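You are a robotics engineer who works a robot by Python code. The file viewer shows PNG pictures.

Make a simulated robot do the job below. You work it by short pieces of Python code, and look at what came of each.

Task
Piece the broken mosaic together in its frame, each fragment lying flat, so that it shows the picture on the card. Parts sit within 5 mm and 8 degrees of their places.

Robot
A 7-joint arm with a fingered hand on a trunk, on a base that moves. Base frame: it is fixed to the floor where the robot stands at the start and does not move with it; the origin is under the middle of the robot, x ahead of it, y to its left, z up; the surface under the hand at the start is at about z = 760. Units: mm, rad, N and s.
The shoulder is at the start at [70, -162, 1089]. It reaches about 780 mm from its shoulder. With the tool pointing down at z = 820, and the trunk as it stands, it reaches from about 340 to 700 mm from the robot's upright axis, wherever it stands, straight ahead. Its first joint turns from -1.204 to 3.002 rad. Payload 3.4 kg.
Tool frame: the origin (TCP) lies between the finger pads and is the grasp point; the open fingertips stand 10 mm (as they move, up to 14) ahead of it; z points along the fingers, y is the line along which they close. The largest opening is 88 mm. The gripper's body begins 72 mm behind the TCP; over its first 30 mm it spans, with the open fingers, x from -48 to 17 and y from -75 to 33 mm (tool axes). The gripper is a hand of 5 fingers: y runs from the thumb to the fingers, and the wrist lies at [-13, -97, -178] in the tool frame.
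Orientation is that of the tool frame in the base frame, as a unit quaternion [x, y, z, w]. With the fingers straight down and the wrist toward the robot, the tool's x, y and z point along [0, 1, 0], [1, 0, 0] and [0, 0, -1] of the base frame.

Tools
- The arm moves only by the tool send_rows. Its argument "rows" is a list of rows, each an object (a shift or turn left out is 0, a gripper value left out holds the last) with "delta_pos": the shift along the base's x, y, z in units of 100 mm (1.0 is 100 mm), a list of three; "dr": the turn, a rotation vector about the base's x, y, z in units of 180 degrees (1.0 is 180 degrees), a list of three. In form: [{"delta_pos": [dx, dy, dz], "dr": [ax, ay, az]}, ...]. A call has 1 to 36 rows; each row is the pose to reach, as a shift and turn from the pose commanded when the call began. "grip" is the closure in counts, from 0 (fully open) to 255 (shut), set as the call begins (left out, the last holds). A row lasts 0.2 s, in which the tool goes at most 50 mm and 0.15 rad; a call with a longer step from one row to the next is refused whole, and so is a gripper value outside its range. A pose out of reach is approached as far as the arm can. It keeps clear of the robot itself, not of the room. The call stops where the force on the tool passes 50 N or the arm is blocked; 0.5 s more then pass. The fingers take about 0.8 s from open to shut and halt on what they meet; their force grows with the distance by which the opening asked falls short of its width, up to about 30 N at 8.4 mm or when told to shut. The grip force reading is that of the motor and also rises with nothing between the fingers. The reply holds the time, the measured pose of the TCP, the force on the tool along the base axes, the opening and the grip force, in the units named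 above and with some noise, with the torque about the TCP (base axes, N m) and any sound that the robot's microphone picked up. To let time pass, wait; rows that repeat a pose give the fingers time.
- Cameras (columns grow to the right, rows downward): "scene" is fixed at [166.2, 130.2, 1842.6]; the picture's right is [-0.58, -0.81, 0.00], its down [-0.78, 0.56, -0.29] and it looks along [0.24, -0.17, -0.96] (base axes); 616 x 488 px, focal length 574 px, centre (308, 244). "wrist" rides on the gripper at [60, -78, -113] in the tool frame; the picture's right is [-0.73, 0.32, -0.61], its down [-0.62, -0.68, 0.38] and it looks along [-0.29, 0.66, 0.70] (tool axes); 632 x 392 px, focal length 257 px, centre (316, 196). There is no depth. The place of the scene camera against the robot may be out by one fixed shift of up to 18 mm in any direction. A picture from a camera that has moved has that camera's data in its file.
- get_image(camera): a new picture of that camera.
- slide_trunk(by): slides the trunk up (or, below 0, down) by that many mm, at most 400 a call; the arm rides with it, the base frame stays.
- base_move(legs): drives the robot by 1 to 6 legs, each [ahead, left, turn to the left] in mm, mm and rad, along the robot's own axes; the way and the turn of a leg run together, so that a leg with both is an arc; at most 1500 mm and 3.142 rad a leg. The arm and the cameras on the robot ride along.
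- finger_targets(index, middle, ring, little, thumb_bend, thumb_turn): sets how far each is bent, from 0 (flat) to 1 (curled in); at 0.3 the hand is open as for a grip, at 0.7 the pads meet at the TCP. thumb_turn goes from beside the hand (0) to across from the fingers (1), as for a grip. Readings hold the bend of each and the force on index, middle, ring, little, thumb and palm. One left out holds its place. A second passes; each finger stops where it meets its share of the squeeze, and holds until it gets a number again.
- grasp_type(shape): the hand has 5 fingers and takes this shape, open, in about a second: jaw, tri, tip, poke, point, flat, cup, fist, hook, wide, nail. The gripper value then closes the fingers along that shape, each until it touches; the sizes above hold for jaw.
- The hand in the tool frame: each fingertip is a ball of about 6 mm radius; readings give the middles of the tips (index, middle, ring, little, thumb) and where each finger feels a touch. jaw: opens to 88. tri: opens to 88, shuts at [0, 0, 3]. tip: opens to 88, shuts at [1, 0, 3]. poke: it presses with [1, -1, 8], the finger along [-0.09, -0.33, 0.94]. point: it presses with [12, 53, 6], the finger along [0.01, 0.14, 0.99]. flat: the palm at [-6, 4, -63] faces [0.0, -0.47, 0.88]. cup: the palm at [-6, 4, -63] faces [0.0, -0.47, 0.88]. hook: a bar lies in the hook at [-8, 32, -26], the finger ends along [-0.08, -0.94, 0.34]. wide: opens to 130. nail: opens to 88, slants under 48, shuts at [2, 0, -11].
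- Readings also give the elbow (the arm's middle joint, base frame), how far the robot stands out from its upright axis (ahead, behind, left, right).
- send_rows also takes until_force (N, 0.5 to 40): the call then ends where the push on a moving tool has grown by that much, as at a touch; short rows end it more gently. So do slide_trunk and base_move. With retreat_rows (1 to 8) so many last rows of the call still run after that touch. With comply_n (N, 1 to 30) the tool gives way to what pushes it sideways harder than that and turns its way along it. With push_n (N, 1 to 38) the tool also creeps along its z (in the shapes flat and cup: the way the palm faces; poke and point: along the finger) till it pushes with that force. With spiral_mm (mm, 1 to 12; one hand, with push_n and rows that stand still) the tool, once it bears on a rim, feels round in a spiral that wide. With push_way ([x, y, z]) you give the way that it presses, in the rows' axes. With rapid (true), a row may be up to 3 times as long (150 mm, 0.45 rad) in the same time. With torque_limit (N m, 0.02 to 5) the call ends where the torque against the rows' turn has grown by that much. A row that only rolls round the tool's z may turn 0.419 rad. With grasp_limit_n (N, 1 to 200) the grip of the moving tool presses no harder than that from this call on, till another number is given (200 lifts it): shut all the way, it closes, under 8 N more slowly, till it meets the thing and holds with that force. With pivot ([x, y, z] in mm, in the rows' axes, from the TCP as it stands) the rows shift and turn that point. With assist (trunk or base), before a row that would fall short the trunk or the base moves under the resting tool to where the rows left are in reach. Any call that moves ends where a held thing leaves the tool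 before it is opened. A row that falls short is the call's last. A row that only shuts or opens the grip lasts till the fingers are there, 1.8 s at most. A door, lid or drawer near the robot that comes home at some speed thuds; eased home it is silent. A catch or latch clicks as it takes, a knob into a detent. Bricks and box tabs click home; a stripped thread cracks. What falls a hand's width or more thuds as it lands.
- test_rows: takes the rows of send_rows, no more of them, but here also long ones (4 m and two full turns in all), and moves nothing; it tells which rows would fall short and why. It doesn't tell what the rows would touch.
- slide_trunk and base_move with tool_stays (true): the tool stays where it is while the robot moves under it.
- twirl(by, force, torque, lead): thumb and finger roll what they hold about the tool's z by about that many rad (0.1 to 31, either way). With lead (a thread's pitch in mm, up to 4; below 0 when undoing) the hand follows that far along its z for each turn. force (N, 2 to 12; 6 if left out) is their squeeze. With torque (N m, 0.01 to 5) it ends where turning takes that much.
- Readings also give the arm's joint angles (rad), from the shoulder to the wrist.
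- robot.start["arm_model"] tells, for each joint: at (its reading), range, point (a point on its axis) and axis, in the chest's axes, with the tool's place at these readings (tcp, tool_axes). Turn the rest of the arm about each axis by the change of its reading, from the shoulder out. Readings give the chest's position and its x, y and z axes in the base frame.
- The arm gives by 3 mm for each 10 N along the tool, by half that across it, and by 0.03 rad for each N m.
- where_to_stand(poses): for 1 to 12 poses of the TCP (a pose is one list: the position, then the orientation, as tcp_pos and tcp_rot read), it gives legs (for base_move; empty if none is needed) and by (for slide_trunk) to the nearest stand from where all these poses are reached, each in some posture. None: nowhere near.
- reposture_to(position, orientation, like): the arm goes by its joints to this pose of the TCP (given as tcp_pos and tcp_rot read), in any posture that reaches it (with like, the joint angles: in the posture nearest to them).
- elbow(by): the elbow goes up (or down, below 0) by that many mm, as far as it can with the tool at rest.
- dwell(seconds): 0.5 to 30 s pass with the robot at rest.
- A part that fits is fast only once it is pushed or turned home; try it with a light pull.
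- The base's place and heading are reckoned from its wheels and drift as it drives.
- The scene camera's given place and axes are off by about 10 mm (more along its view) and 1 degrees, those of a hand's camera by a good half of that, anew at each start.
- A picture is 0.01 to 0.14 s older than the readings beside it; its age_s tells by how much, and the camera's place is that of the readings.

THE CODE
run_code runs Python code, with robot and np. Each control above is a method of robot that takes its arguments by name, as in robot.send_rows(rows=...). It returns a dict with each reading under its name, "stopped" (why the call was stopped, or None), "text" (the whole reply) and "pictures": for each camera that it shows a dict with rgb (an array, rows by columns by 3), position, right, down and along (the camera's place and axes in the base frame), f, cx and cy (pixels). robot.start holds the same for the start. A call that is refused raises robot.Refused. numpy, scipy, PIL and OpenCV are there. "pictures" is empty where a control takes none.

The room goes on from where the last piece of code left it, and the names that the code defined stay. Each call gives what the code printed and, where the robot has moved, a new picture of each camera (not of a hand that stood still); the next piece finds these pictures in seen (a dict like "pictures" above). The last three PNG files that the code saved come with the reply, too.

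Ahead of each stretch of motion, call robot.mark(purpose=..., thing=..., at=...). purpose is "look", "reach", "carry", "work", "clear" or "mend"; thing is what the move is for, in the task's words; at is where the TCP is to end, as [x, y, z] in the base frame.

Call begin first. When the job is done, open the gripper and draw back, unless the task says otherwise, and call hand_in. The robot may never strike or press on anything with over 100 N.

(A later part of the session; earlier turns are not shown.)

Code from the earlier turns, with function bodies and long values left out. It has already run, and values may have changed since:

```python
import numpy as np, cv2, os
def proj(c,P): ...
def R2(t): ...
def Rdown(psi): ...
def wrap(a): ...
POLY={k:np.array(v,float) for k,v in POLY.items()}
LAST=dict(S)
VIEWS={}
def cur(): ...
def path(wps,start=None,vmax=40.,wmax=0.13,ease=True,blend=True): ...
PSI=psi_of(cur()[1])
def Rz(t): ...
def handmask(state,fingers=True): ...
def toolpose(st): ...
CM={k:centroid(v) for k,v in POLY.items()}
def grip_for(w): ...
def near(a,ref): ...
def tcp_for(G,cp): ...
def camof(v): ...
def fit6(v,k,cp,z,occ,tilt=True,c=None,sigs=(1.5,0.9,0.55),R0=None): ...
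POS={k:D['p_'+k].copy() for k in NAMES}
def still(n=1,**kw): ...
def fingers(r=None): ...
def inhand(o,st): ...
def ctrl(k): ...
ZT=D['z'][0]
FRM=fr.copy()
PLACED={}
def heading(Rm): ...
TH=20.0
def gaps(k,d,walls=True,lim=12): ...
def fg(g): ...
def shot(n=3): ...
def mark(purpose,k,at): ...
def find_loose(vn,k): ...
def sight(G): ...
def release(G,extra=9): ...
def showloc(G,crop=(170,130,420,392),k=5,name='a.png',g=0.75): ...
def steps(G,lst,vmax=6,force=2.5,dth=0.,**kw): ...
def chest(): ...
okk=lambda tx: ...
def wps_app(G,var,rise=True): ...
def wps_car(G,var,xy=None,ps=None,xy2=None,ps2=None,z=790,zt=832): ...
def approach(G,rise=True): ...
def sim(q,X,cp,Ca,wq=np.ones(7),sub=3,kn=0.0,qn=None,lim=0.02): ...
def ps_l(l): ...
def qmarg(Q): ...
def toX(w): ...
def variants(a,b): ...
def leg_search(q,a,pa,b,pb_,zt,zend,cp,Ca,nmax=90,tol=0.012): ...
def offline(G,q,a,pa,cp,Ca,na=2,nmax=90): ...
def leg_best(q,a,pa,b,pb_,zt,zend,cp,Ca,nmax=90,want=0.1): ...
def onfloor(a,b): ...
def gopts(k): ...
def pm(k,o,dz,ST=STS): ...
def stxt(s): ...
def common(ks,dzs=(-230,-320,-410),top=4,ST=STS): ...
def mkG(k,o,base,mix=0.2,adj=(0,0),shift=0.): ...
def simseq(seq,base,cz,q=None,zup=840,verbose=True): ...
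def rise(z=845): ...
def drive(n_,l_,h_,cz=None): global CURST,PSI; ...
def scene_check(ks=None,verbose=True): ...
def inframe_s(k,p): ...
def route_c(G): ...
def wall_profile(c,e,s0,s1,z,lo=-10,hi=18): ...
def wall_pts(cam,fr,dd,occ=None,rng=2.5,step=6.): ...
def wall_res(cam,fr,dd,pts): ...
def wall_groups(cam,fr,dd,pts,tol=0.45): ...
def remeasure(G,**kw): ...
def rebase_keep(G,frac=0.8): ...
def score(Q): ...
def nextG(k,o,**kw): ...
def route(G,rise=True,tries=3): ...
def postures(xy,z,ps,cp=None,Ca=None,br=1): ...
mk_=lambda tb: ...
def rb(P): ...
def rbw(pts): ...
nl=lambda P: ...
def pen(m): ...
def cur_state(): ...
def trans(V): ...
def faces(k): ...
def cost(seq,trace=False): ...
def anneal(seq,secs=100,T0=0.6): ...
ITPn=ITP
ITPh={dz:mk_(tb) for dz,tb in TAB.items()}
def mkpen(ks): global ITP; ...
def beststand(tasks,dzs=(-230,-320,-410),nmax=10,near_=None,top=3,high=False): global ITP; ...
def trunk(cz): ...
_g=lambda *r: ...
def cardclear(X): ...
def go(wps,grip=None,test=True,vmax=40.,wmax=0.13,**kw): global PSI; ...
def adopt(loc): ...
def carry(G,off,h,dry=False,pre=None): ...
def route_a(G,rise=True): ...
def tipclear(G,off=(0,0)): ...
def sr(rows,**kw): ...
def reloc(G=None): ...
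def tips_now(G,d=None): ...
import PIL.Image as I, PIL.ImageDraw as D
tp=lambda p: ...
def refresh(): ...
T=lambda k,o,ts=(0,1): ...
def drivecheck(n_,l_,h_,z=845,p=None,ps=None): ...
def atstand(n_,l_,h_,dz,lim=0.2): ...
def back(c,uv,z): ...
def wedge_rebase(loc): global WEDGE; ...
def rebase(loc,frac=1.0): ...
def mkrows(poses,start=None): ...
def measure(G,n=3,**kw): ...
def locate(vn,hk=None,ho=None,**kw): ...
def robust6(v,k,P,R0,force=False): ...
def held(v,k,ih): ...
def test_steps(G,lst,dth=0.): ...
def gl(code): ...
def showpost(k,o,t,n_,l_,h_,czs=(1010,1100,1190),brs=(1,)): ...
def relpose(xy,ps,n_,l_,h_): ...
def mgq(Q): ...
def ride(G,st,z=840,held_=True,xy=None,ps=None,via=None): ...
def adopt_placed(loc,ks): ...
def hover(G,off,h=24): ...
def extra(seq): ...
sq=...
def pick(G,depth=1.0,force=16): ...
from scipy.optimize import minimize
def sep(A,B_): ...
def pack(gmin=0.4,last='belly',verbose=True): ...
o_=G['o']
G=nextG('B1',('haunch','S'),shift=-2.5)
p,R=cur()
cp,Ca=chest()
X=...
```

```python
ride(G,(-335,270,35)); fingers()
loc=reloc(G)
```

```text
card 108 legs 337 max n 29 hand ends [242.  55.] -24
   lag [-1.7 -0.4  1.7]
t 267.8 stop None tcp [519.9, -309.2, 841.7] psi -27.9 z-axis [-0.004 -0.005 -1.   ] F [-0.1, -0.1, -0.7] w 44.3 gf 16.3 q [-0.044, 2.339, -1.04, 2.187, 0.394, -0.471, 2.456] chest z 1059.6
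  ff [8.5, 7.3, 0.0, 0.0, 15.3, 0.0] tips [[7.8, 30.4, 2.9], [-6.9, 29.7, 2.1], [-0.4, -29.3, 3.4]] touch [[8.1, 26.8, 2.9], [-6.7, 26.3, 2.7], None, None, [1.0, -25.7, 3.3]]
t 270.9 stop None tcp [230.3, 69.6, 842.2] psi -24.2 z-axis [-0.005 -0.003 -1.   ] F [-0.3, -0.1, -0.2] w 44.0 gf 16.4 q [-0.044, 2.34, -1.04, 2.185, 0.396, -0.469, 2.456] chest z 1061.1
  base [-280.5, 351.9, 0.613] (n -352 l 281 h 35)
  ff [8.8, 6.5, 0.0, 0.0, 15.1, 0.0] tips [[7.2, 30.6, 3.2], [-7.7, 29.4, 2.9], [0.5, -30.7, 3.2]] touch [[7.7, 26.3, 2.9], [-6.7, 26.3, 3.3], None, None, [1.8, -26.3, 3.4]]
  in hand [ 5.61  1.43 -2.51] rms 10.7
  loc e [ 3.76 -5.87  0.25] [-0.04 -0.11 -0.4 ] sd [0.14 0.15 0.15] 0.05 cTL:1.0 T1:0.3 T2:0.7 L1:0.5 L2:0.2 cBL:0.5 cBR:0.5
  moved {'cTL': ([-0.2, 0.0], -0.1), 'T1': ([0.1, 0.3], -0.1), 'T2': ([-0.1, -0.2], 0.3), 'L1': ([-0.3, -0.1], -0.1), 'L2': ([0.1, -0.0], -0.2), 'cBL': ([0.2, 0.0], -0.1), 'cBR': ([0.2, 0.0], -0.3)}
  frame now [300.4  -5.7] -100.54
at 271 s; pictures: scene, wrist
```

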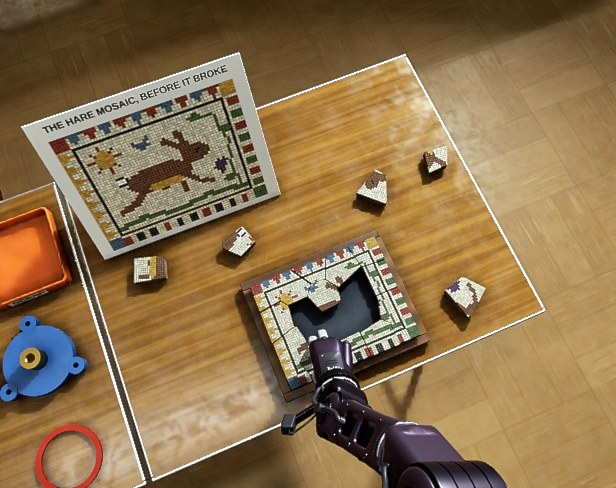

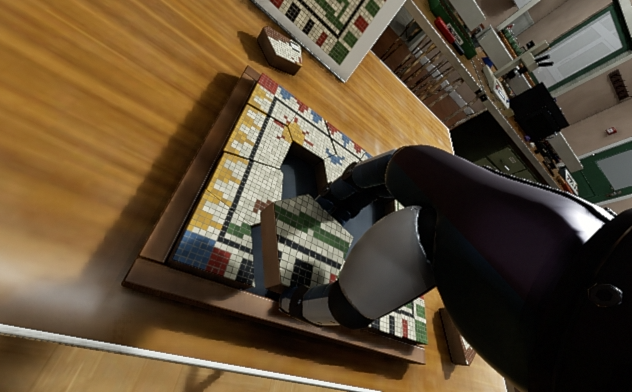

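```python
def maxmin(k,walls=False,rad=4.,th=0.,c0=(0,0)):
    def f(x): return -min(gaps(k,np.r_[x,th],walls=walls,lim=9).values())+0.01*((x-c0)**2).sum()
    r=minimize(f,np.array(c0,float),method='Nelder-Mead',options=dict(initial_simplex=np.array(c0)+np.array([[0,0],[1,0],[0,1.]]),xatol=.02,fatol=.005)); return r.x.round(2),fg(gaps(k,np.r_[r.x,th],lim=7))
print(maxmin('B1'),maxmin('B1',True))
hover(G,(0.3,-1.4),23.5); showloc(G,(0,0,520,392),2)
```

```text
(array([ 0.35, -1.37]), {'cBL': 1.16, 'L2': 1.16, 'B2': 1.16, 'S': 0.18}) (array([ 0.84, -0.64]), {'cBL': 1.87, 'L2': 0.91, 'B2': 0.91, 'S': 0.91})
  held B1 off -10.25 -8.77 mm -1.40 deg over bed 53.04 tilt [-1.2  0.2] rms 10.0 sd [0.09 0.16 0.21]
   lag [ 0.6 -3.1 -1.1]
t 272.0 stop None tcp [236.3, 54.7, 811.6] psi -22.7 z-axis [ 0.003 -0.001 -1.   ] F [0.3, 0.8, -0.5] w 44.0 gf 16.0 q [-0.005, 2.217, -1.089, 2.117, 0.314, -0.497, 2.433] chest z 1061.1
  loc e [-0.66  1.81  0.49] [-0.06  0.01 -0.1 ] sd [0.1  0.12 0.1 ] 0.04 cTL:1.3 T1:0.6 T2:0.6 L1:0.9 tail:0.9 bird:0.6 L2:0.2 cBL:0.3 B3:0.6 cBR:0.2
  moved {'cTL': ([-0.3, 0.0], -0.1), 'T1': ([0.0, 0.3], -0.1), 'T2': ([-0.1, -0.2], 0.3), 'L1': ([-0.4, -0.1], -0.1), 'tail': ([0.1, -0.7], -0.4), 'bird': ([-0.1, -0.1], -0.1), 'L2': ([0.1, 0.0], -0.3), 'cBL': ([0.2, 0.1], -0.1), 'B3': ([0.4, -0.0], -0.1), 'cBR': ([0.2, 0.0], -0.1)}
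  held B1 off 1.59 -1.24 mm -0.02 deg over bed 22.68 tilt [-1.  -0.1] rms 10.4 sd [0.09 0.15 0.21]
  gaps {'cBL': 2.35, 'L2': 1.84, 'B2': 0.01, 'S': 0.3} in hand [ 5.62  1.45 -2.49]
at 272 s; pictures: scene, wrist, a.png
```

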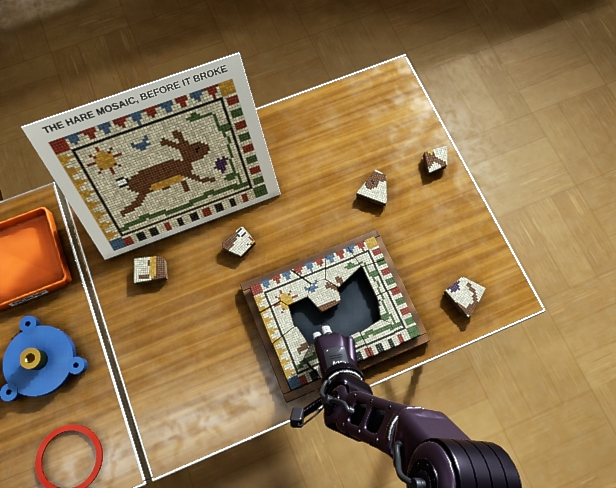

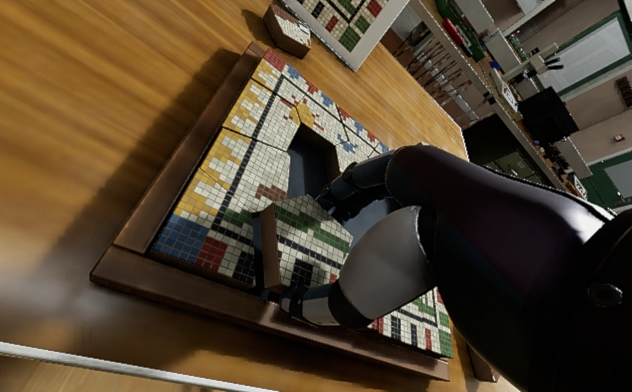

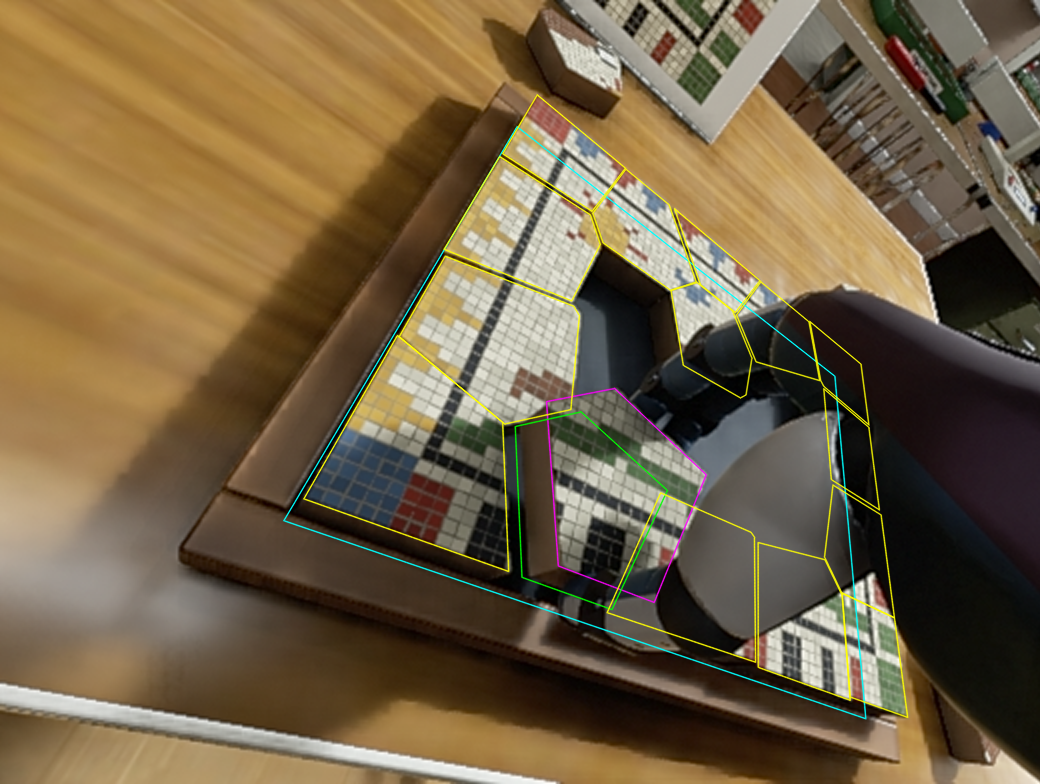

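```python
def bottom(G):
    t_=G['Rm'][:2,2]@R2(FRM[2]); d=G['d'].copy(); d[:2]-=TH*t_; print('  bottom at',d[:2].round(2),fg(gaps(G['k'],d,lim=6))); return d
steps(G,[((0.0,-1.3),21.8)],vmax=4,force=2.); measure(G); bottom(G)
```

```text
lag [-0.   1.7 -0. ]
t 272.5 stop None tcp [236.5, 58.0, 810.7] psi -22.7 z-axis [ 0.003 -0.001 -1.   ] F [-0.5, 0.0, -1.1] w 44.0 gf 15.6 q [-0.007, 2.215, -1.086, 2.117, 0.316, -0.503, 2.431] chest z 1061.1
  loc e [-0.52 -0.8   0.44] [-0.07 -0.05 -0.12] sd [0.11 0.13 0.11] 0.05 cTL:1.3 T1:0.5 T2:0.5 L1:0.7 bird:0.5 L2:0.2 cBL:0.3 B3:0.4
  moved {'cTL': ([-0.2, 0.0], -0.1), 'T1': ([0.1, 0.3], -0.1), 'T2': ([-0.1, -0.2], 0.2), 'L1': ([-0.4, -0.1], -0.1), 'bird': ([-0.1, -0.1], -0.0), 'L2': ([0.1, -0.0], -0.2), 'cBL': ([0.2, 0.0], -0.1), 'B3': ([0.4, 0.1], -0.1)}
  held B1 off 0.97 -1.06 mm 0.25 deg over bed 21.71 tilt [-1.  -0.2] rms 10.1 sd [0.09 0.16 0.21]
  gaps {'cBL': 1.93, 'L2': 1.39, 'B2': 0.76, 'S': 0.42} in hand [ 5.49  1.45 -2.47]
  bottom at [ 1.31 -1.  ] {'cBL': 2.27, 'L2': 1.55, 'B2': 0.46, 'S': 0.49}
at 273 s; pictures: scene, wrist
```

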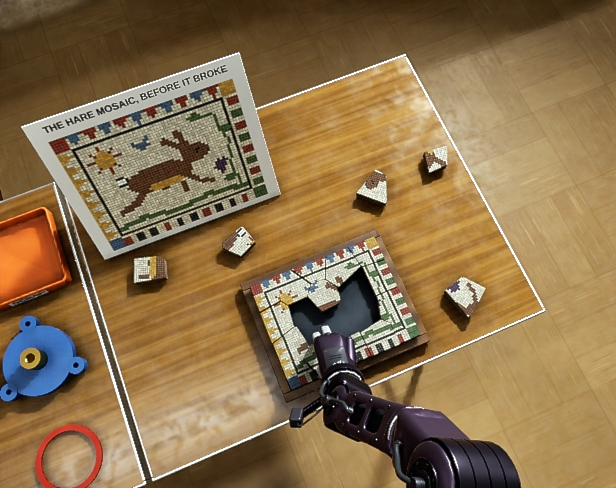

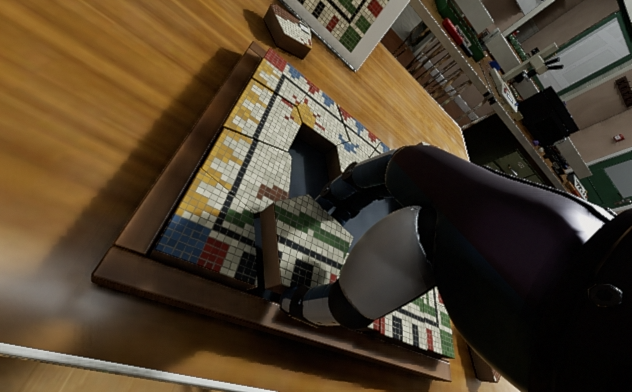

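```python
steps(G,[((0.5,-1.1),20),((0.5,-1.1),11)],vmax=3,force=2.); measure(G); bottom(G)
```

```text
lag [0.6 1.2 2.1]
t 273.6 stop None tcp [237.1, 59.7, 802.1] psi -22.8 z-axis [-0.006  0.006 -1.   ] F [-0.9, -0.3, 0.5] w 44.3 gf 15.9 q [-0.016, 2.182, -1.075, 2.108, 0.318, -0.515, 2.424] chest z 1061.1
  loc e [-1.19  0.14 -1.06] [-0.04 -0.05  0.03] sd [0.1  0.12 0.11] 0.05 cTL:1.1 T1:0.3 T2:0.7 L1:0.6 tail:0.8 bird:0.8 L2:0.3 cBL:0.6 B3:0.4
  moved {'cTL': ([-0.2, 0.0], -0.1), 'T1': ([0.1, 0.3], -0.1), 'T2': ([-0.1, -0.2], 0.3), 'L1': ([-0.4, -0.2], -0.1), 'tail': ([0.1, -0.6], -0.4), 'bird': ([-0.1, -0.1], 0.0), 'L2': ([0.1, -0.1], -0.2), 'cBL': ([0.1, 0.3], 0.3), 'B3': ([0.5, 0.0], -0.1)}
  held B1 off -1.14 -1.48 mm 0.49 deg over bed 11.30 tilt [-1.6  0.9] rms 10.3 sd [0.1  0.16 0.23]
  gaps {'cBL': -0.14, 'L2': 0.36, 'B2': 2.77, 'S': -0.05} in hand [ 5.07  1.66 -2.16]
  bottom at [-0.59 -1.79] {'cBL': 0.26, 'L2': 0.96, 'B2': 2.15, 'S': -0.36}
at 274 s; pictures: scene, wrist
```

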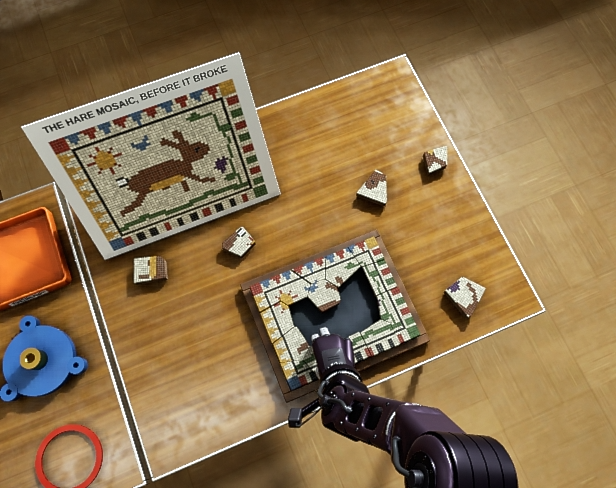

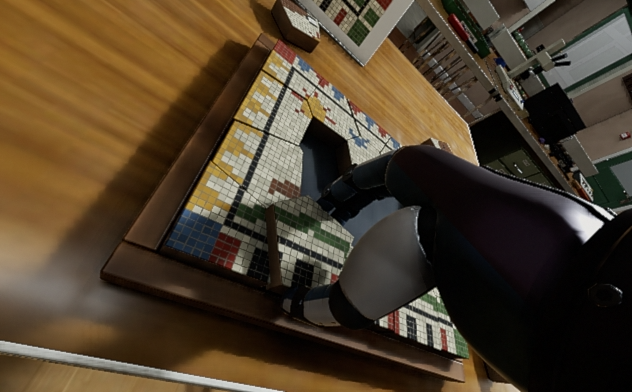

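```python
steps(G,[((0.5,-0.1),9.5)],vmax=3,force=2.5); measure(G); d=bottom(G)
if gaps('B1',d,lim=6)['S']>0.35:
    steps(G,[((G['d'][0],G['d'][1]),3.5)],vmax=3,force=2.5); measure(G); d=bottom(G)
```

```text
lag [ 0.7 -0.5  0.5]
t 274.2 stop None tcp [238.8, 57.4, 800.8] psi -23.3 z-axis [ 0.004  0.001 -1.   ] F [-0.1, -0.1, -1.9] w 44.3 gf 16.1 q [-0.014, 2.175, -1.077, 2.105, 0.318, -0.527, 2.428] chest z 1061.1
  loc e [-1.52  0.7  -0.95] [-0.04  0.15 -0.07] sd [0.1  0.12 0.11] 0.05 cTL:1.5 T1:0.6 T2:0.9 L1:1.0 tail:1.1 bird:0.1 L2:0.2 cBL:0.3 B3:0.5
  moved {'cTL': ([-0.3, -0.0], -0.1), 'T1': ([0.0, 0.3], -0.2), 'T2': ([-0.1, -0.2], 0.4), 'L1': ([-0.5, -0.2], -0.1), 'tail': ([0.0, -0.7], -0.3), 'bird': ([-0.1, -0.1], -0.0), 'L2': ([0.1, -0.1], -0.2), 'cBL': ([0.2, 0.3], 0.2), 'B3': ([0.6, 0.1], -0.1)}
  held B1 off 0.34 0.23 mm -0.04 deg over bed 10.07 tilt [-1.8  0.5] rms 10.0 sd [0.1  0.17 0.23]
  gaps {'cBL': 1.71, 'L2': -0.09, 'B2': 1.63, 'S': 1.77} in hand [ 5.06  1.69 -2.12]
  bottom at [0.98 0.07] {'cBL': 2.24, 'L2': 0.44, 'B2': 0.98, 'S': 1.61}
   lag [-0.7 -0.1 -1.4]
t 275.2 stop None tcp [238.1, 57.3, 792.8] psi -23.2 z-axis [-0.006 -0.006 -1.   ] F [-0.8, -0.2, -0.5] w 44.3 gf 16.0 q [-0.024, 2.152, -1.07, 2.094, 0.316, -0.543, 2.419] chest z 1061.1
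  loc e [-1.11  0.1  -0.66] [ 0.01 -0.08 -0.15] sd [0.1  0.12 0.11] 0.05 cTL:1.3 T1:0.4 T2:0.9 L1:0.6 tail:0.4 bird:0.3 L2:0.3 cBL:0.6 B3:0.6
  moved {'cTL': ([-0.2, -0.0], -0.1), 'T1': ([0.1, 0.3], -0.1), 'T2': ([-0.1, -0.2], 0.4), 'L1': ([-0.4, -0.2], -0.1), 'tail': ([0.1, -0.7], -0.1), 'bird': ([-0.1, -0.1], 0.0), 'L2': ([0.1, -0.1], -0.2), 'cBL': ([0.2, 0.3], 0.4), 'B3': ([0.5, 0.1], -0.1)}
  held B1 off 1.05 0.07 mm -0.04 deg over bed 2.34 tilt [-2.2  0.7] rms 10.5 sd [0.1  0.16 0.23]
  gaps {'cBL': 2.31, 'L2': 0.48, 'B2': 0.91, 'S': 1.61} in hand [ 5.08  1.67 -2.13]
  bottom at [ 1.82 -0.19] {'cBL': 2.94, 'L2': 1.18, 'B2': 0.09, 'S': 1.35}
at 275 s; pictures: scene, wrist
```

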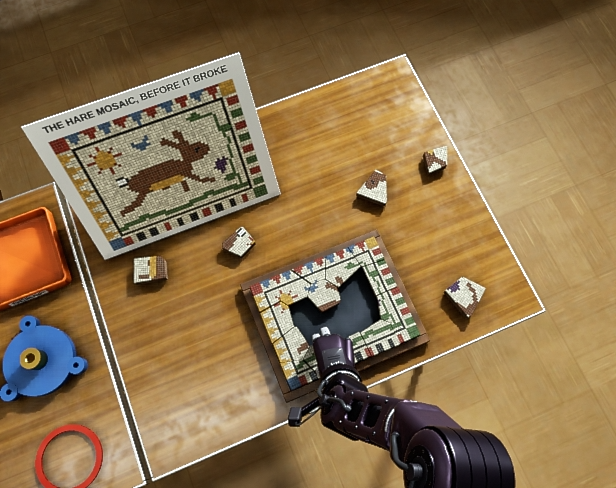

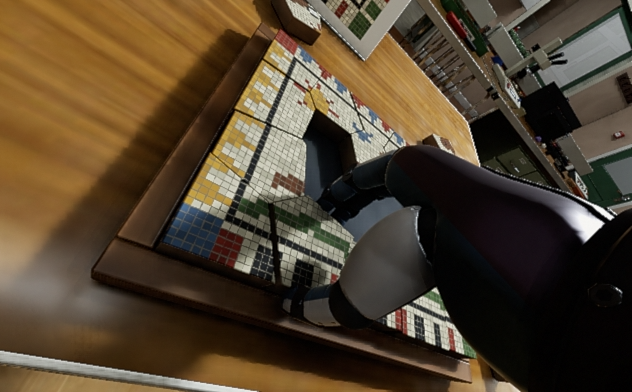

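```python
steps(G,[((-0.4,-1.3),1.5),((-0.4,-1.3),0)],vmax=3,force=2.5); measure(G); bottom(G)
if G['h']<1.3: G['h']=0; release(G)
```

```text
lag [-0.3  0.1  0.7]
t 276.3 stop stopped in row 2: the force on the tool changed by as much as was asked; the commanded pose now lies on the row's line, as far along as the tool got tcp [236.7, 59.1, 791.2] psi -23.3 z-axis [ 0.001  0.003 -1.   ] F [1.7, 0.2, -2.1] w 44.5 gf 15.8 q [-0.009, 2.147, -1.082, 2.101, 0.305, -0.548, 2.424] chest z 1061.0
  loc e [-0.79  0.25  0.22] [-0.04 -0.04 -0.08] sd [0.1  0.13 0.11] 0.05 cTL:1.3 T1:0.5 T2:0.9 L1:0.7 bird:0.6 L2:0.3 cBL:0.5 B3:0.6
  moved {'cTL': ([-0.2, -0.0], -0.1), 'T1': ([0.1, 0.2], -0.1), 'T2': ([-0.1, -0.2], 0.4), 'L1': ([-0.4, -0.2], -0.1), 'bird': ([-0.2, -0.1], -0.0), 'L2': ([0.1, -0.1], -0.2), 'cBL': ([0.2, 0.3], 0.4), 'B3': ([0.5, 0.1], -0.2)}
  held B1 off -0.63 -1.07 mm -0.25 deg over bed 1.71 tilt [-0.6  0.3] rms 10.9 sd [0.1  0.17 0.24]
  gaps {'cBL': 0.25, 'L2': 0.24, 'B2': 2.08, 'S': 0.41} in hand [ 5.12  1.95 -2.17]
  bottom at [-0.42 -1.18] {'cBL': 0.42, 'L2': 0.46, 'B2': 1.84, 'S': 0.3}
at 276 s; pictures: scene, wrist
```

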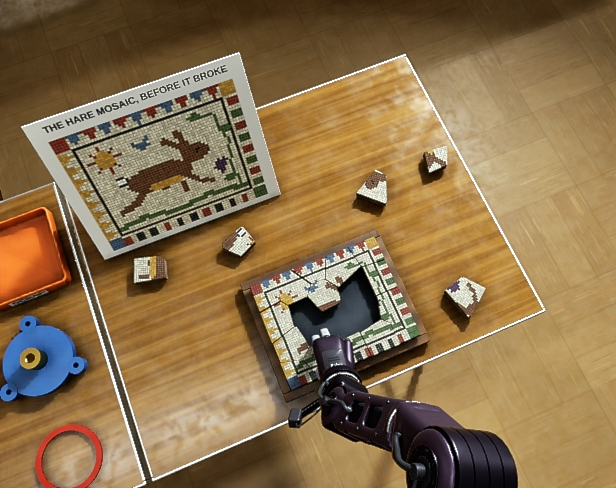

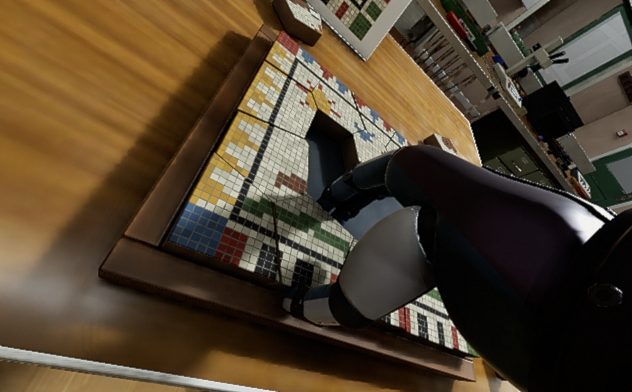

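```python
steps(G,[((-0.5,-0.9),-0.2)],vmax=3,force=3.); measure(G)
release(G)
ITP=ITPh; refresh(); ITP=ITPn
rest=[x for x in sq if x[0] not in PLACED]
c,sq=anneal(rest,30); print(c); cost(sq,True)
```

```text
lag [1.2 0.1 0.7]
t 276.8 stop None tcp [238.1, 59.0, 790.0] psi -23.3 z-axis [ 0.001  0.003 -1.   ] F [-0.1, -1.2, -1.0] w 44.5 gf 15.9 q [-0.01, 2.143, -1.079, 2.101, 0.307, -0.552, 2.423] chest z 1061.1
  loc e [-1.99  0.8   0.87] [-0.04 -0.02 -0.03] sd [0.1  0.13 0.11] 0.05 cTL:1.4 T1:0.4 T2:0.8 L1:0.7 tail:0.7 bird:0.4 L2:0.2 cBL:0.5 B3:0.8
  moved {'cTL': ([-0.2, 0.0], -0.1), 'T1': ([0.1, 0.3], -0.1), 'T2': ([-0.1, -0.2], 0.3), 'L1': ([-0.4, -0.2], -0.0), 'tail': ([0.0, -0.6], -0.3), 'bird': ([-0.1, -0.1], -0.0), 'L2': ([0.1, -0.1], -0.2), 'cBL': ([0.2, 0.3], 0.3), 'B3': ([0.5, 0.0], -0.2)}
  held B1 off -1.12 -0.99 mm -0.16 deg over bed 1.19 tilt [-1.1  0.6] rms 10.4 sd [0.1  0.17 0.23]
  gaps {'cBL': -0.14, 'L2': -0.11, 'B2': 2.61, 'S': 0.52} in hand [ 5.12  1.92 -2.21]
t 278.1 stop None tcp [238.3, 58.7, 789.7] psi -23.3 z-axis [ 0.002  0.001 -1.   ] F [-1.1, 0.0, -1.0] w 63.4 gf 0.1 q [-0.01, 2.142, -1.077, 2.098, 0.307, -0.55, 2.423] chest z 1061.1
  ff [0.1, 0.0, 0.0, 0.0, 0.0, 0.1] tips [[7.6, 36.2, 3.3], [-7.2, 37.1, 4.1], [0.1, -38.3, 2.1]] touch None
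  loc e [-1.82  0.86  0.74] [ 0.02  0.06 -0.06] sd [0.1  0.13 0.11] 0.05 cTL:1.5 T1:0.6 T2:1.0 L1:0.9 tail:0.3 bird:0.1 L2:0.2 cBL:0.3 B3:0.7
  moved {'cTL': ([-0.3, -0.0], -0.1), 'T1': ([0.0, 0.3], -0.1), 'T2': ([-0.1, -0.2], 0.4), 'L1': ([-0.4, -0.2], -0.1), 'tail': ([0.1, -0.7], -0.1), 'bird': ([-0.1, -0.1], -0.0), 'L2': ([0.1, -0.1], -0.2), 'cBL': ([0.2, 0.3], 0.2), 'B3': ([0.6, 0.0], -0.2)}
  held B1 off -0.98 -0.96 mm -0.50 deg over bed 0.07 tilt [-0.1  0.2] rms 9.8 sd [0.09 0.15 0.21]
  gaps {'cBL': -0.12, 'L2': -0.14, 'B2': 2.34, 'S': 0.45}
3.143397999233266
('head', ('bird', 'R1')) pick (n -75 l 50 h 40) -320 0.39 | place (n -75 l 50 h 40) -410 0.36
('tail', ('haunch', 'T1')) pick (n -75 l 50 h 40) -410 0.48 | place same 0.4
('paw', ('belly', 'R2')) pick (n -75 l 50 h 40) -410 0.37 | place same 0.33
('haunch', ('B1', 'tail')) pick (n -75 l 50 h 40) -410 0.27 | place same 0.53
('belly', ('B2', 'bird')) pick (n -75 l 50 h 40) -410 0.52 | place same 0.4
at 278 s; pictures: scene, wrist
```

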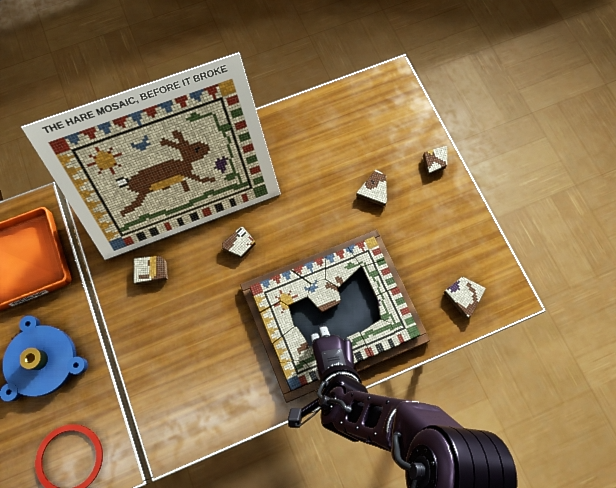

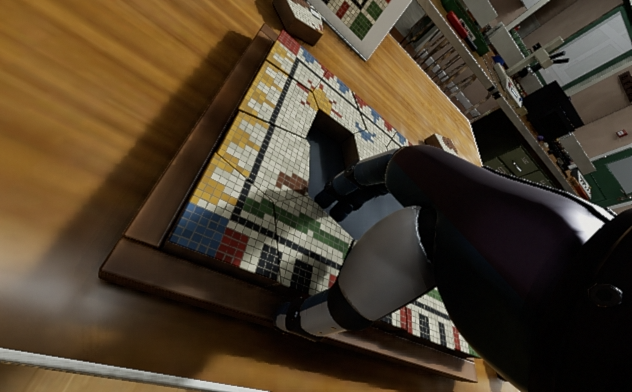

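```python
rebase(G['loc'],0.5) if False else None
tasks=[('head',('bird','R1')),('tail',('haunch','T1')),('paw',('belly','R2')),('haunch',('B1','tail')),('belly',('B2','bird'))]
def showpost2(k,o,t,st,czs=(1100,1190)):
    base=np.r_[onfloor(*st[:2]),np.radians(st[2])]; G_=mkG(k,o,base); xy,ps=(G_['xy2'],G_['ps2']) if t else (G_['xy'],G_['ps'])
    for cz in czs:
        P_=postures(xy,803 if t else 779,ps,np.r_[base[:2],cz],Rz(base[2]),1)
        if not P_: print(k,o,t,cz,'none'); continue
        x=max(P_,key=lambda x:x[2]); print(k,o,'place' if t else 'pick ',xy.round(),'psi %.0f'%np.degrees(ps),'cz',cz,'sw',[y[0] for y in P_ if y[2]>0.15],x[1].round(2),'mg %.2f'%x[2],'elbow',x[3].round(),'card %.0f'%cardclear(np.array([[*xy,779,ps]])))
for k,o in tasks:
    for t in (0,1): showpost2(k,o,t,(-75,50,40))
```

```text
head ('bird', 'R1') pick  [ 467. -214.] psi -61 cz 1100 sw [-160, -150, -140, -130] [-0.21  1.94 -0.84  1.96  0.87 -0.93  2.58] mg 0.42 elbow [ 313. -214. 1188.] card 83
head ('bird', 'R1') pick  [ 467. -214.] psi -61 cz 1190 sw [-150, -140, -120] [-0.61  1.62 -0.4   1.75  0.7  -1.02  2.55] mg 0.39 elbow [ 311. -234. 1180.] card 83
head ('bird', 'R1') place [312. -60.] psi 74 cz 1100 sw [-170, -140, -130, -120, -110, -100, -90] [-0.14  2.13 -1.22  2.35 -1.69 -0.44  2.82] mg 0.17 elbow [ 293. -205. 1239.] card 175
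head ('bird', 'R1') place [312. -60.] psi 74 cz 1190 sw [-170, -160, -150, -140, -80, -70] [-0.45  1.83 -0.97  2.14 -1.49 -0.45  2.55] mg 0.37 elbow [ 319. -221. 1234.] card 175
tail ('haunch', 'T1') pick  [511.  71.] psi 10 cz 1100 sw [-160, -150, -140, -110, -100, -90, -80] [ 1.52  1.35 -2.05  2.    0.58 -1.    1.62] mg 0.42 elbow [ 355. -180. 1083.] card 18
tail ('haunch', 'T1') pick  [511.  71.] psi 10 cz 1190 sw [-130, -120, -110, -100, -90, -80, -70, -60, -50, -40, -30] [ 0.92  1.23 -1.62  1.79  0.37 -0.91  1.69] mg 0.51 elbow [ 354. -161. 1110.] card 18
tail ('haunch', 'T1') place [327.  40.] psi 167 cz 1100 sw [-140, -130, -120, -110] [-0.84  2.13  0.06  2.02  2.51 -0.85 -2.21] mg 0.31 elbow [ 371. -122. 1188.] card 169
tail ('haunch', 'T1') place [327.  40.] psi 167 cz 1190 sw [-120, -110] [ 1.39  1.25 -2.15  1.84  2.07 -1.   -1.99] mg 0.42 elbow [ 365. -158. 1155.] card 169
paw ('belly', 'R2') pick  [ 195. -228.] psi -158 cz 1100 sw [-170, -160, -150, -140] [ 0.05  2.03 -1.46  2.3   1.62 -0.74 -2.7 ] mg 0.22 elbow [ 278. -235. 1214.] card 241
paw ('belly', 'R2') pick  [ 195. -228.] psi -158 cz 1190 sw [-170, -160] [ 0.01  1.72 -1.45  2.07  1.49 -0.73 -2.58] mg 0.42 elbow [ 296. -247. 1210.] card 241
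paw ('belly', 'R2') place [270. -49.] psi 82 cz 1100 sw [] [-0.07  2.11 -1.31  2.45 -1.67 -0.38  2.6 ] mg 0.06 elbow [ 287. -216. 1234.] card 213
paw ('belly', 'R2') place [270. -49.] psi 82 cz 1190 sw [-170, -160, -150, -80, -70] [-0.33  1.79 -1.11  2.23 -1.43 -0.39  2.3 ] mg 0.28 elbow [ 311. -231. 1226.] card 213
haunch ('B1', 'tail') pick  [ 444. -350.] psi -124 cz 1100 sw [-170, -160, -150] [-0.61  1.92 -0.76  1.3   2.02 -0.94  2.42] mg 0.48 elbow [ 336. -197. 1161.] card 168
haunch ('B1', 'tail') pick  [ 444. -350.] psi -124 cz 1190 sw [-150, -140] [ 1.06  1.49 -2.17  1.05  1.67 -1.09  2.49] mg 0.33 elbow [ 318. -224. 1153.] card 168
haunch ('B1', 'tail') place [284.  46.] psi 155 cz 1100 sw [-140, -130, -120, -100] [-0.75  2.09 -0.06  2.22  2.46 -0.62 -1.99] mg 0.30 elbow [ 362. -139. 1192.] card 200
haunch ('B1', 'tail') place [284.  46.] psi 155 cz 1190 sw [-120, -110, -100] [ 0.71  1.36 -1.41  2.02  1.83 -0.96 -1.66] mg 0.46 elbow [ 333. -199. 1124.] card 200
belly ('B2', 'bird') pick  [557. 240.] psi 63 cz 1100 sw [-120, -110, -100, -90, -80, -70, -60, -50, -40] [ 1.31  0.94 -1.68  1.35  1.45 -0.59  0.06] mg 0.83 elbow [ 395.  -63. 1046.] card 13
belly ('B2', 'bird') pick  [557. 240.] psi 63 cz 1190 sw [-130, -120, -110, -100, -90, -80, -70, -60, -50, -40, -30, -20, -10, 0] [ 1.2   0.8  -1.83  1.11  1.65 -0.35 -0.13] mg 0.57 elbow [ 390.  -27. 1100.] card 13
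belly ('B2', 'bird') place [276.   2.] psi 172 cz 1100 sw [-150, -140, -130, -120, -110] [-0.72  2.19 -0.21  2.23  2.47 -0.68 -2.32] mg 0.28 elbow [ 362. -119. 1214.] card 206
belly ('B2', 'bird') place [276.   2.] psi 172 cz 1190 sw [-120, -110] [ 1.24  1.39 -2.05  2.04  1.87 -1.   -1.95] mg 0.41 elbow [ 342. -195. 1152.] card 206
at 278 s; pictures: none, as the robot has not moved
```

```python
X=drivecheck(-75,50,40,z=915); assert cardclear(X)>40
mark('clear','B1',(*cur()[0][:2],915)); trunk(1188)
mark('reach','head',(*POS['head'][:2],ZT-1)); drive(-75,50,40)
loc=reloc()
```

```text
card 103 legs 433 max n -75 hand ends [ 480. -183.] -18
t 280.2 stop None tcp [237.7, 59.6, 915.7] psi -23.3 z-axis [-0.001  0.002 -1.   ] F [-0.4, -0.3, -0.3] w 63.4 gf 0.0 q [-0.009, 2.138, -1.077, 2.096, 0.311, -0.553, 2.417] chest z 1187.6
t 283.3 stop None tcp [480.5, -191.0, 916.7] psi -18.6 z-axis [-0.001  0.002 -1.   ] F [-0.3, 0.1, -0.5] w 63.4 gf 0.1 q [-0.009, 2.14, -1.079, 2.096, 0.312, -0.55, 2.416] chest z 1187.2
  base [-64.6, 58.5, 0.697] (n -76 l 43 h 40)
  loc e [-2.69  3.7   0.23] [-0.01  0.   -0.03] sd [0.55 0.53 0.3 ] 0.2 head:0.0 haunch:0.4
  moved {'head': ([-0.0, 0.1], -0.0), 'haunch': ([0.0, -0.1], -0.1)}
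  frame now [303.   -9.5] -100.51
at 283 s; pictures: scene, wrist
```

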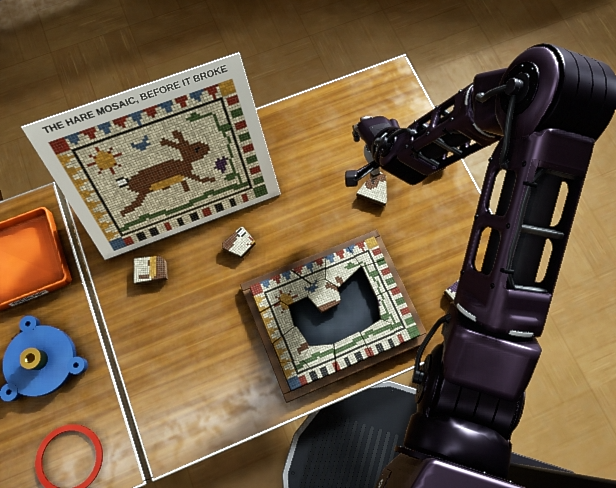

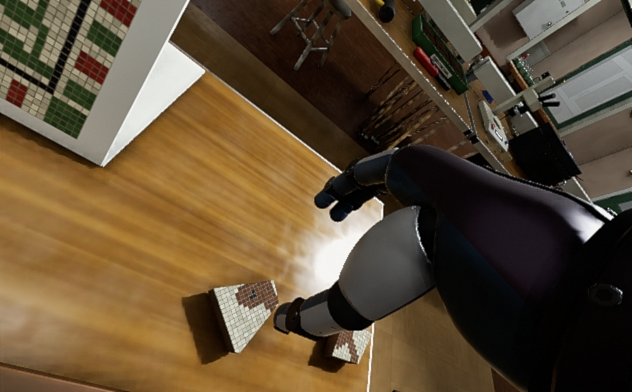

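```python
def approach(G,rise=True):
    mark('reach',G['k'],(*G['xy'],ZT-1)); kw={}
    if not rise: kw['grip']=grip_for(min(G['w']+13,87))
    go(wps_app(G,G.get('va'),rise),wmax=0.145,vmax=45,**kw); return sight(G)
G=nextG('head',('bird','R1'))
if route_a(G,False): approach(G,False); print(carry(G,(0,0),24,dry=True))
TG=pack()
```

```text
head ('bird', 'R1') w 58.5 off 3.5 mg 5.8 pick [ 470. -218.] -61 place [315. -63.] 74 clear [(75.7, 'haunch'), (221.1, 'paw')]
  approach by None card clearance 95
   lag [ 0.2 -0.  -1.2]
t 285.2 stop None tcp [470.3, -217.7, 804.8] psi -61.1 z-axis [ 0.001  0.002 -1.   ] F [0.5, 0.5, 0.0] w 72.1 gf 0.1 q [-0.113, 1.689, -0.848, 1.841, 0.738, -1.065, 2.529] chest z 1187.2
  seen head [ 463.9 -212.   782.7] 119.4 deg expected [ 464.8 -215.4] 124.2 rms 16.1 con 55.3
  carry by None card clearance 101
True
  room for belly 2.15 {'tail': [-1.0, 0.9], 'head': [0.0, 0.1], 'haunch': [-0.7, -0.0], 'belly': [0.5, 0.7], 'paw': [1.8, 0.1]}
at 285 s; pictures: scene, wrist
```

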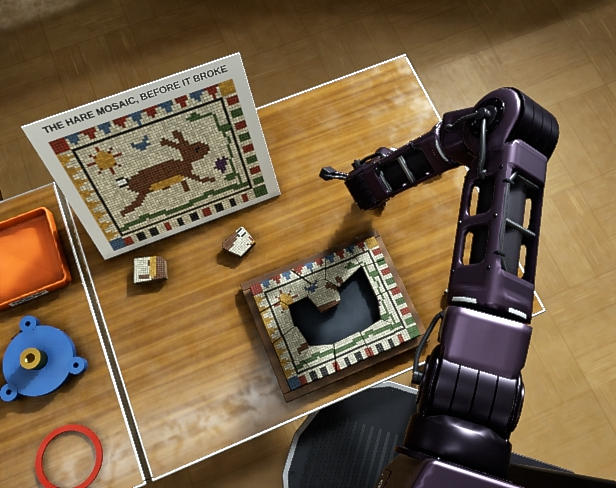

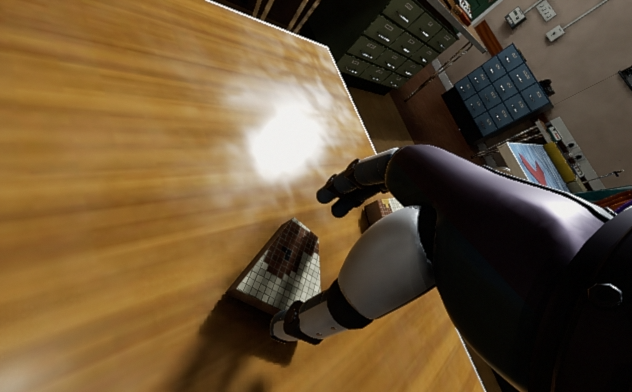

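```python
def multi(vn,k,cp0,z,tilt=False,dr=(-3,0,3),da=(-3,0,3)):
    v=VIEWS[vn]; occ=handmask(v['state']); out=[]
    for a_ in da:
        for dx in dr:
            for dy in dr:
                o=fit6(v,k,cp0+[dx,dy,np.radians(a_)],z,occ,tilt=tilt)
                if o is not None: out.append(o)
    out.sort(key=lambda o:o['rms']/o['con']); return out
os_=multi(G['vn'],'head',POS['head'],ZT)
for o in os_[:27:3]: print(o['P'].round(1),'%.1f'%np.degrees(o['cp'][2]),'rms %.1f con %.1f'%(o['rms'],o['con']))
def overlay(vn,items,box,sc):
    v=VIEWS[vn]; c_=camof(v); im=I.fromarray(np.clip(v['rgb'],0,255).astype(np.uint8)).crop(box); im=im.resize((im.width*sc,im.height*sc),I.BICUBIC); from PIL import ImageDraw; d_=ImageDraw.Draw(im)
    for (k,o),col in zip(items,('magenta','cyan','yellow')):
        W_=np.c_[POLY[k]-CM[k],np.zeros(len(POLY[k]))]@o['R'].T+o['P']; uv=(proj(c_,W_)+0.5-np.array(box[:2]))*sc; d_.polygon([tuple(u) for u in uv],outline=col)
    im.save('a.png')
overlay(G['vn'],[('head',os_[0]),('head',G['o'])],(200,170,380,350),6)
```

```text
[ 464.8 -214.5  779.1] 124.1 rms 10.0 con 53.6
[ 461.4 -216.6  779.3] 124.0 rms 13.2 con 55.4
[ 461.3 -216.6  779.3] 124.0 rms 13.3 con 55.4
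[ 461.1 -216.4  779.8] 123.4 rms 15.5 con 55.4
[ 461.1 -216.2  780. ] 123.3 rms 15.7 con 55.4
[ 461.  -215.8  780.5] 123.1 rms 16.0 con 55.3
[ 460.2 -217.5  780.2] 127.6 rms 16.9 con 56.2
[ 462.6 -208.7  788.6] 115.3 rms 17.1 con 55.1
[ 463.1 -206.8  791.3] 114.6 rms 17.7 con 54.7
at 285 s; pictures: a.png
```

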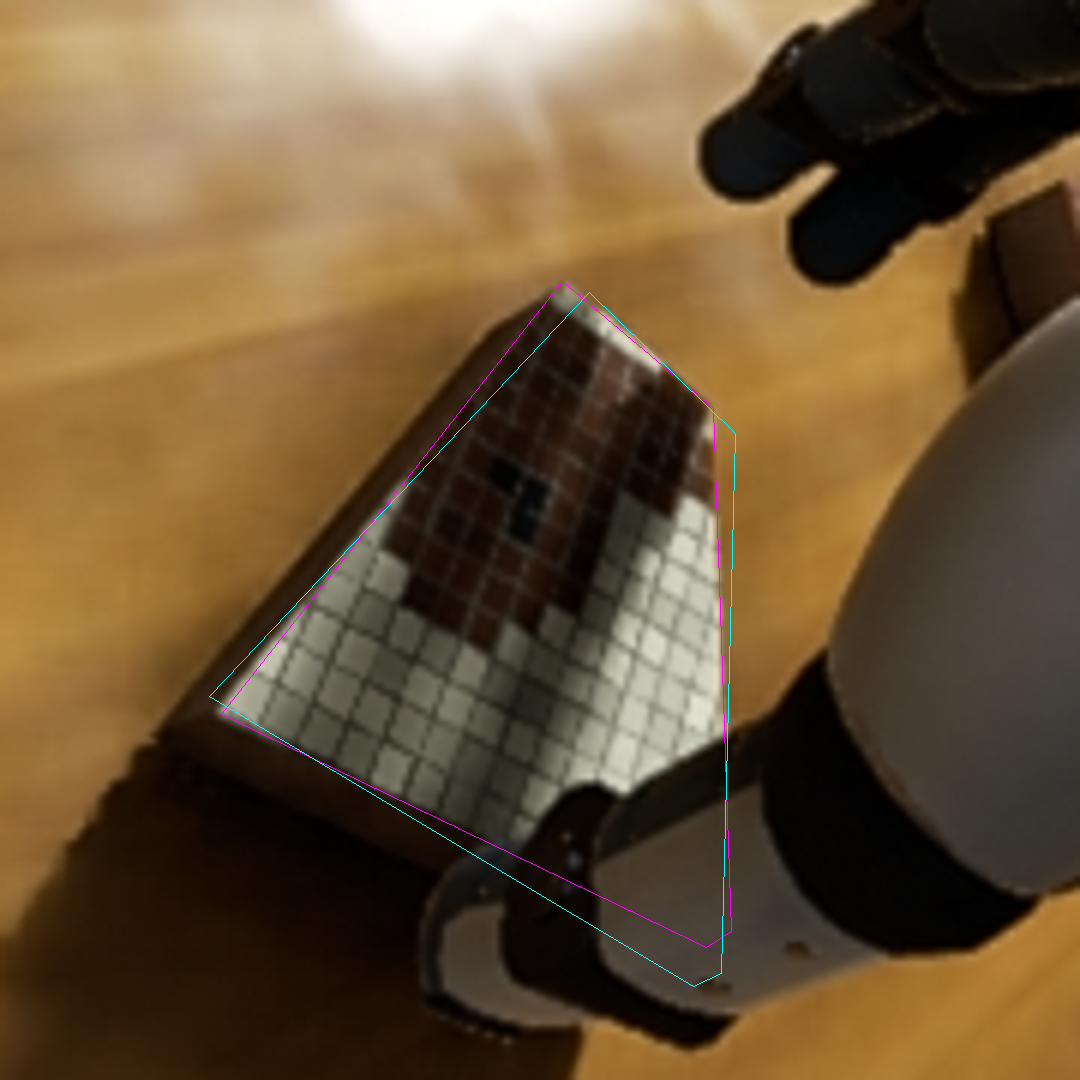

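```python
G['o']=os_[0]
def robust6(v,k,P,R0,force=False):
    occ=handmask(v['state']); cands=[fit6(v,k,P,P[2],occ,R0=R0)]; a=heading(R0)
    for rep,(das,ds) in enumerate((((0,),(0,-2,2)),((0,-3,3,6,-6),(0,-2.5,2.5,-5,5)))):
        for da in das:
            for dx in ds:
                for dy in ds: cands.append(fit6(v,k,P+[dx,dy,0],P[2],occ,R0=Rz(a+np.radians(da))))
        cands=[o for o in cands if o is not None]
        o=min(cands,key=lambda o:o['rms']/o['con'])
        if o['rms']<0.225*o['con']: break
    return o
def sight(G):
    k=G['k']; vn=shot(); o=multi(vn,k,POS[k],ZT,dr=(-5,-2.5,0,2.5,5),da=(0,))[0]
    if o['rms']>0.25*o['con'] or abs(o['P'][2]-ZT)>2.5:
        o2=find_loose(vn,k); o=min([o]+multi(vn,k,o2['cp'],ZT),key=lambda o:o['rms']/o['con'])
    G['o']=o
    print('  seen',k,o['P'].round(1),'%.1f deg'%np.degrees(o['cp'][2]),'expected',POS[k][:2].round(1),'%.1f'%np.degrees(wrap(POS[k][2])),'rms %.1f con %.1f'%(o['rms'],o['con']))
    G['shift']=np.linalg.norm(o['P'][:2]-POS[k][:2]); G['vn']=vn
    return o
def pick(G,depth=1.0,force=16,tol=3.0):
    k=G['k']; o=G['o']; xy,ps=tcp_for(G,o['cp']); ps=near(ps,PSI); z=o['P'][2]-depth; p,R=cur()
    wps=[((*xy,z),ps)]
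    if np.linalg.norm(xy-p[:2])>4: wps=[((*xy,p[2]-6),ps)]+wps
    r=go(wps,vmax=14,grip=grip_for(min(G['w']+13,87)),until_force=4)
    assert r['stopped'] is None
    v=VIEWS[shot()]; ho=robust6(v,k,o['P'].copy(),Rz(o['cp'][2])); t_=inhand(ho,v['state'])[0]; p,R=cur()
    pt,Rt=toolpose(v['state']); e_=Rt.T@np.r_[tcp_for(G,ho['cp'])[0]-pt[:2],0]; print('  before closing',t_.round(2),'miss',e_[:2].round(1))
    if t_[2]>0.5 or abs(e_[0])>tol:
        go([((*(p[:2]+(Rt@e_)[:2]),p[2]-max(t_[2]+0.8,0)),ps)],vmax=14,test=False,until_force=4)
    r=still(1,grip=255,grasp_limit_n=force)
    if r['finger forces'][4]<0.7*force: r=still(2)
    fingers()
    vn=shot(); v=VIEWS[vn]; ho=robust6(v,k,ho['P'],Rz(ho['cp'][2])); G['ih']=inhand(ho,v['state']); G['ho']=ho
    print('  in hand',G['ih'][0].round(2),'tilt',np.degrees(G['ih'][1][:2,2]).round(1),'turned %.1f'%np.degrees(wrap(ho['cp'][2]-o['cp'][2])),'rms %.1f con %.1f'%(ho['rms'],ho['con']))
pick(G,depth=0.6)
for d_ in ((0,0),(0.3,1),(0.8,0.8),(-0.8,-2),(-1,-3)): print(d_,fg(gaps('head',np.r_[d_,0],lim=7)))
print(maxmin('head',c0=(0,-1)))
```

```text
lag [-1.4 -0.4  1.8]
t 286.7 stop None tcp [468.6, -217.2, 780.3] psi -61.0 z-axis [-0.    -0.006 -1.   ] F [0.5, -0.6, -0.6] w 72.1 gf 0.0 q [-0.115, 1.6, -0.838, 1.782, 0.691, -1.093, 2.508] chest z 1187.2
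  before closing [-2.4  -3.65  1.06] miss [1.1 0.9]
   lag [ 0.2 -0.4  0.7]
t 287.5 stop None tcp [470.2, -217.8, 779.1] psi -61.1 z-axis [ 0.002  0.    -1.   ] F [-0.9, -0.4, 0.3] w 72.1 gf 0.1 q [-0.115, 1.595, -0.84, 1.772, 0.686, -1.079, 2.512] chest z 1187.2
t 289.3 stop None tcp [470.1, -217.8, 779.1] psi -61.1 z-axis [ 0.002  0.    -1.   ] F [-0.5, -1.1, 0.4] w 53.5 gf 16.2 q [-0.115, 1.595, -0.84, 1.772, 0.686, -1.079, 2.512] chest z 1187.2
  ff [8.1, 7.0, 0.0, 0.1, 14.6, 0.1] tips [[7.8, 32.0, 2.8], [-7.0, 30.9, 3.3], [-0.2, -34.0, 3.2]] touch [[8.0, 27.6, 3.4], [-7.1, 27.8, 2.4], None, None, [-0.2, -30.9, 3.5]]
  in hand [-3.19 -5.   -1.32] tilt [-0.2 -0.5] turned 0.1 rms 7.0 con 38.0
(0, 0) {'R2': 2.65, 'cTR': 2.4, 'T3': 1.08, 'R1': 1.02, 'bird': 2.81}
(0.3, 1) {'R2': 3.47, 'cTR': 1.5, 'T3': 0.26, 'R1': 0.71, 'bird': 2.98}
(0.8, 0.8) {'R2': 3.26, 'cTR': 1.27, 'T3': 0.62, 'R1': 0.21, 'bird': 3.5}
(-0.8, -2) {'R2': 2.91, 'cTR': 4.35, 'T3': 2.67, 'R1': 1.86, 'bird': 2.27}
(-1, -3) {'R2': 2.85, 'cTR': 5.18, 'T3': 3.53, 'R1': 2.08, 'bird': 2.19}
(array([-1.14, -4.59]), {'R2': 2.58, 'cTR': 6.37, 'T3': 4.96, 'R1': 2.25, 'bird': 2.25})
at 289 s; pictures: scene, wrist
```

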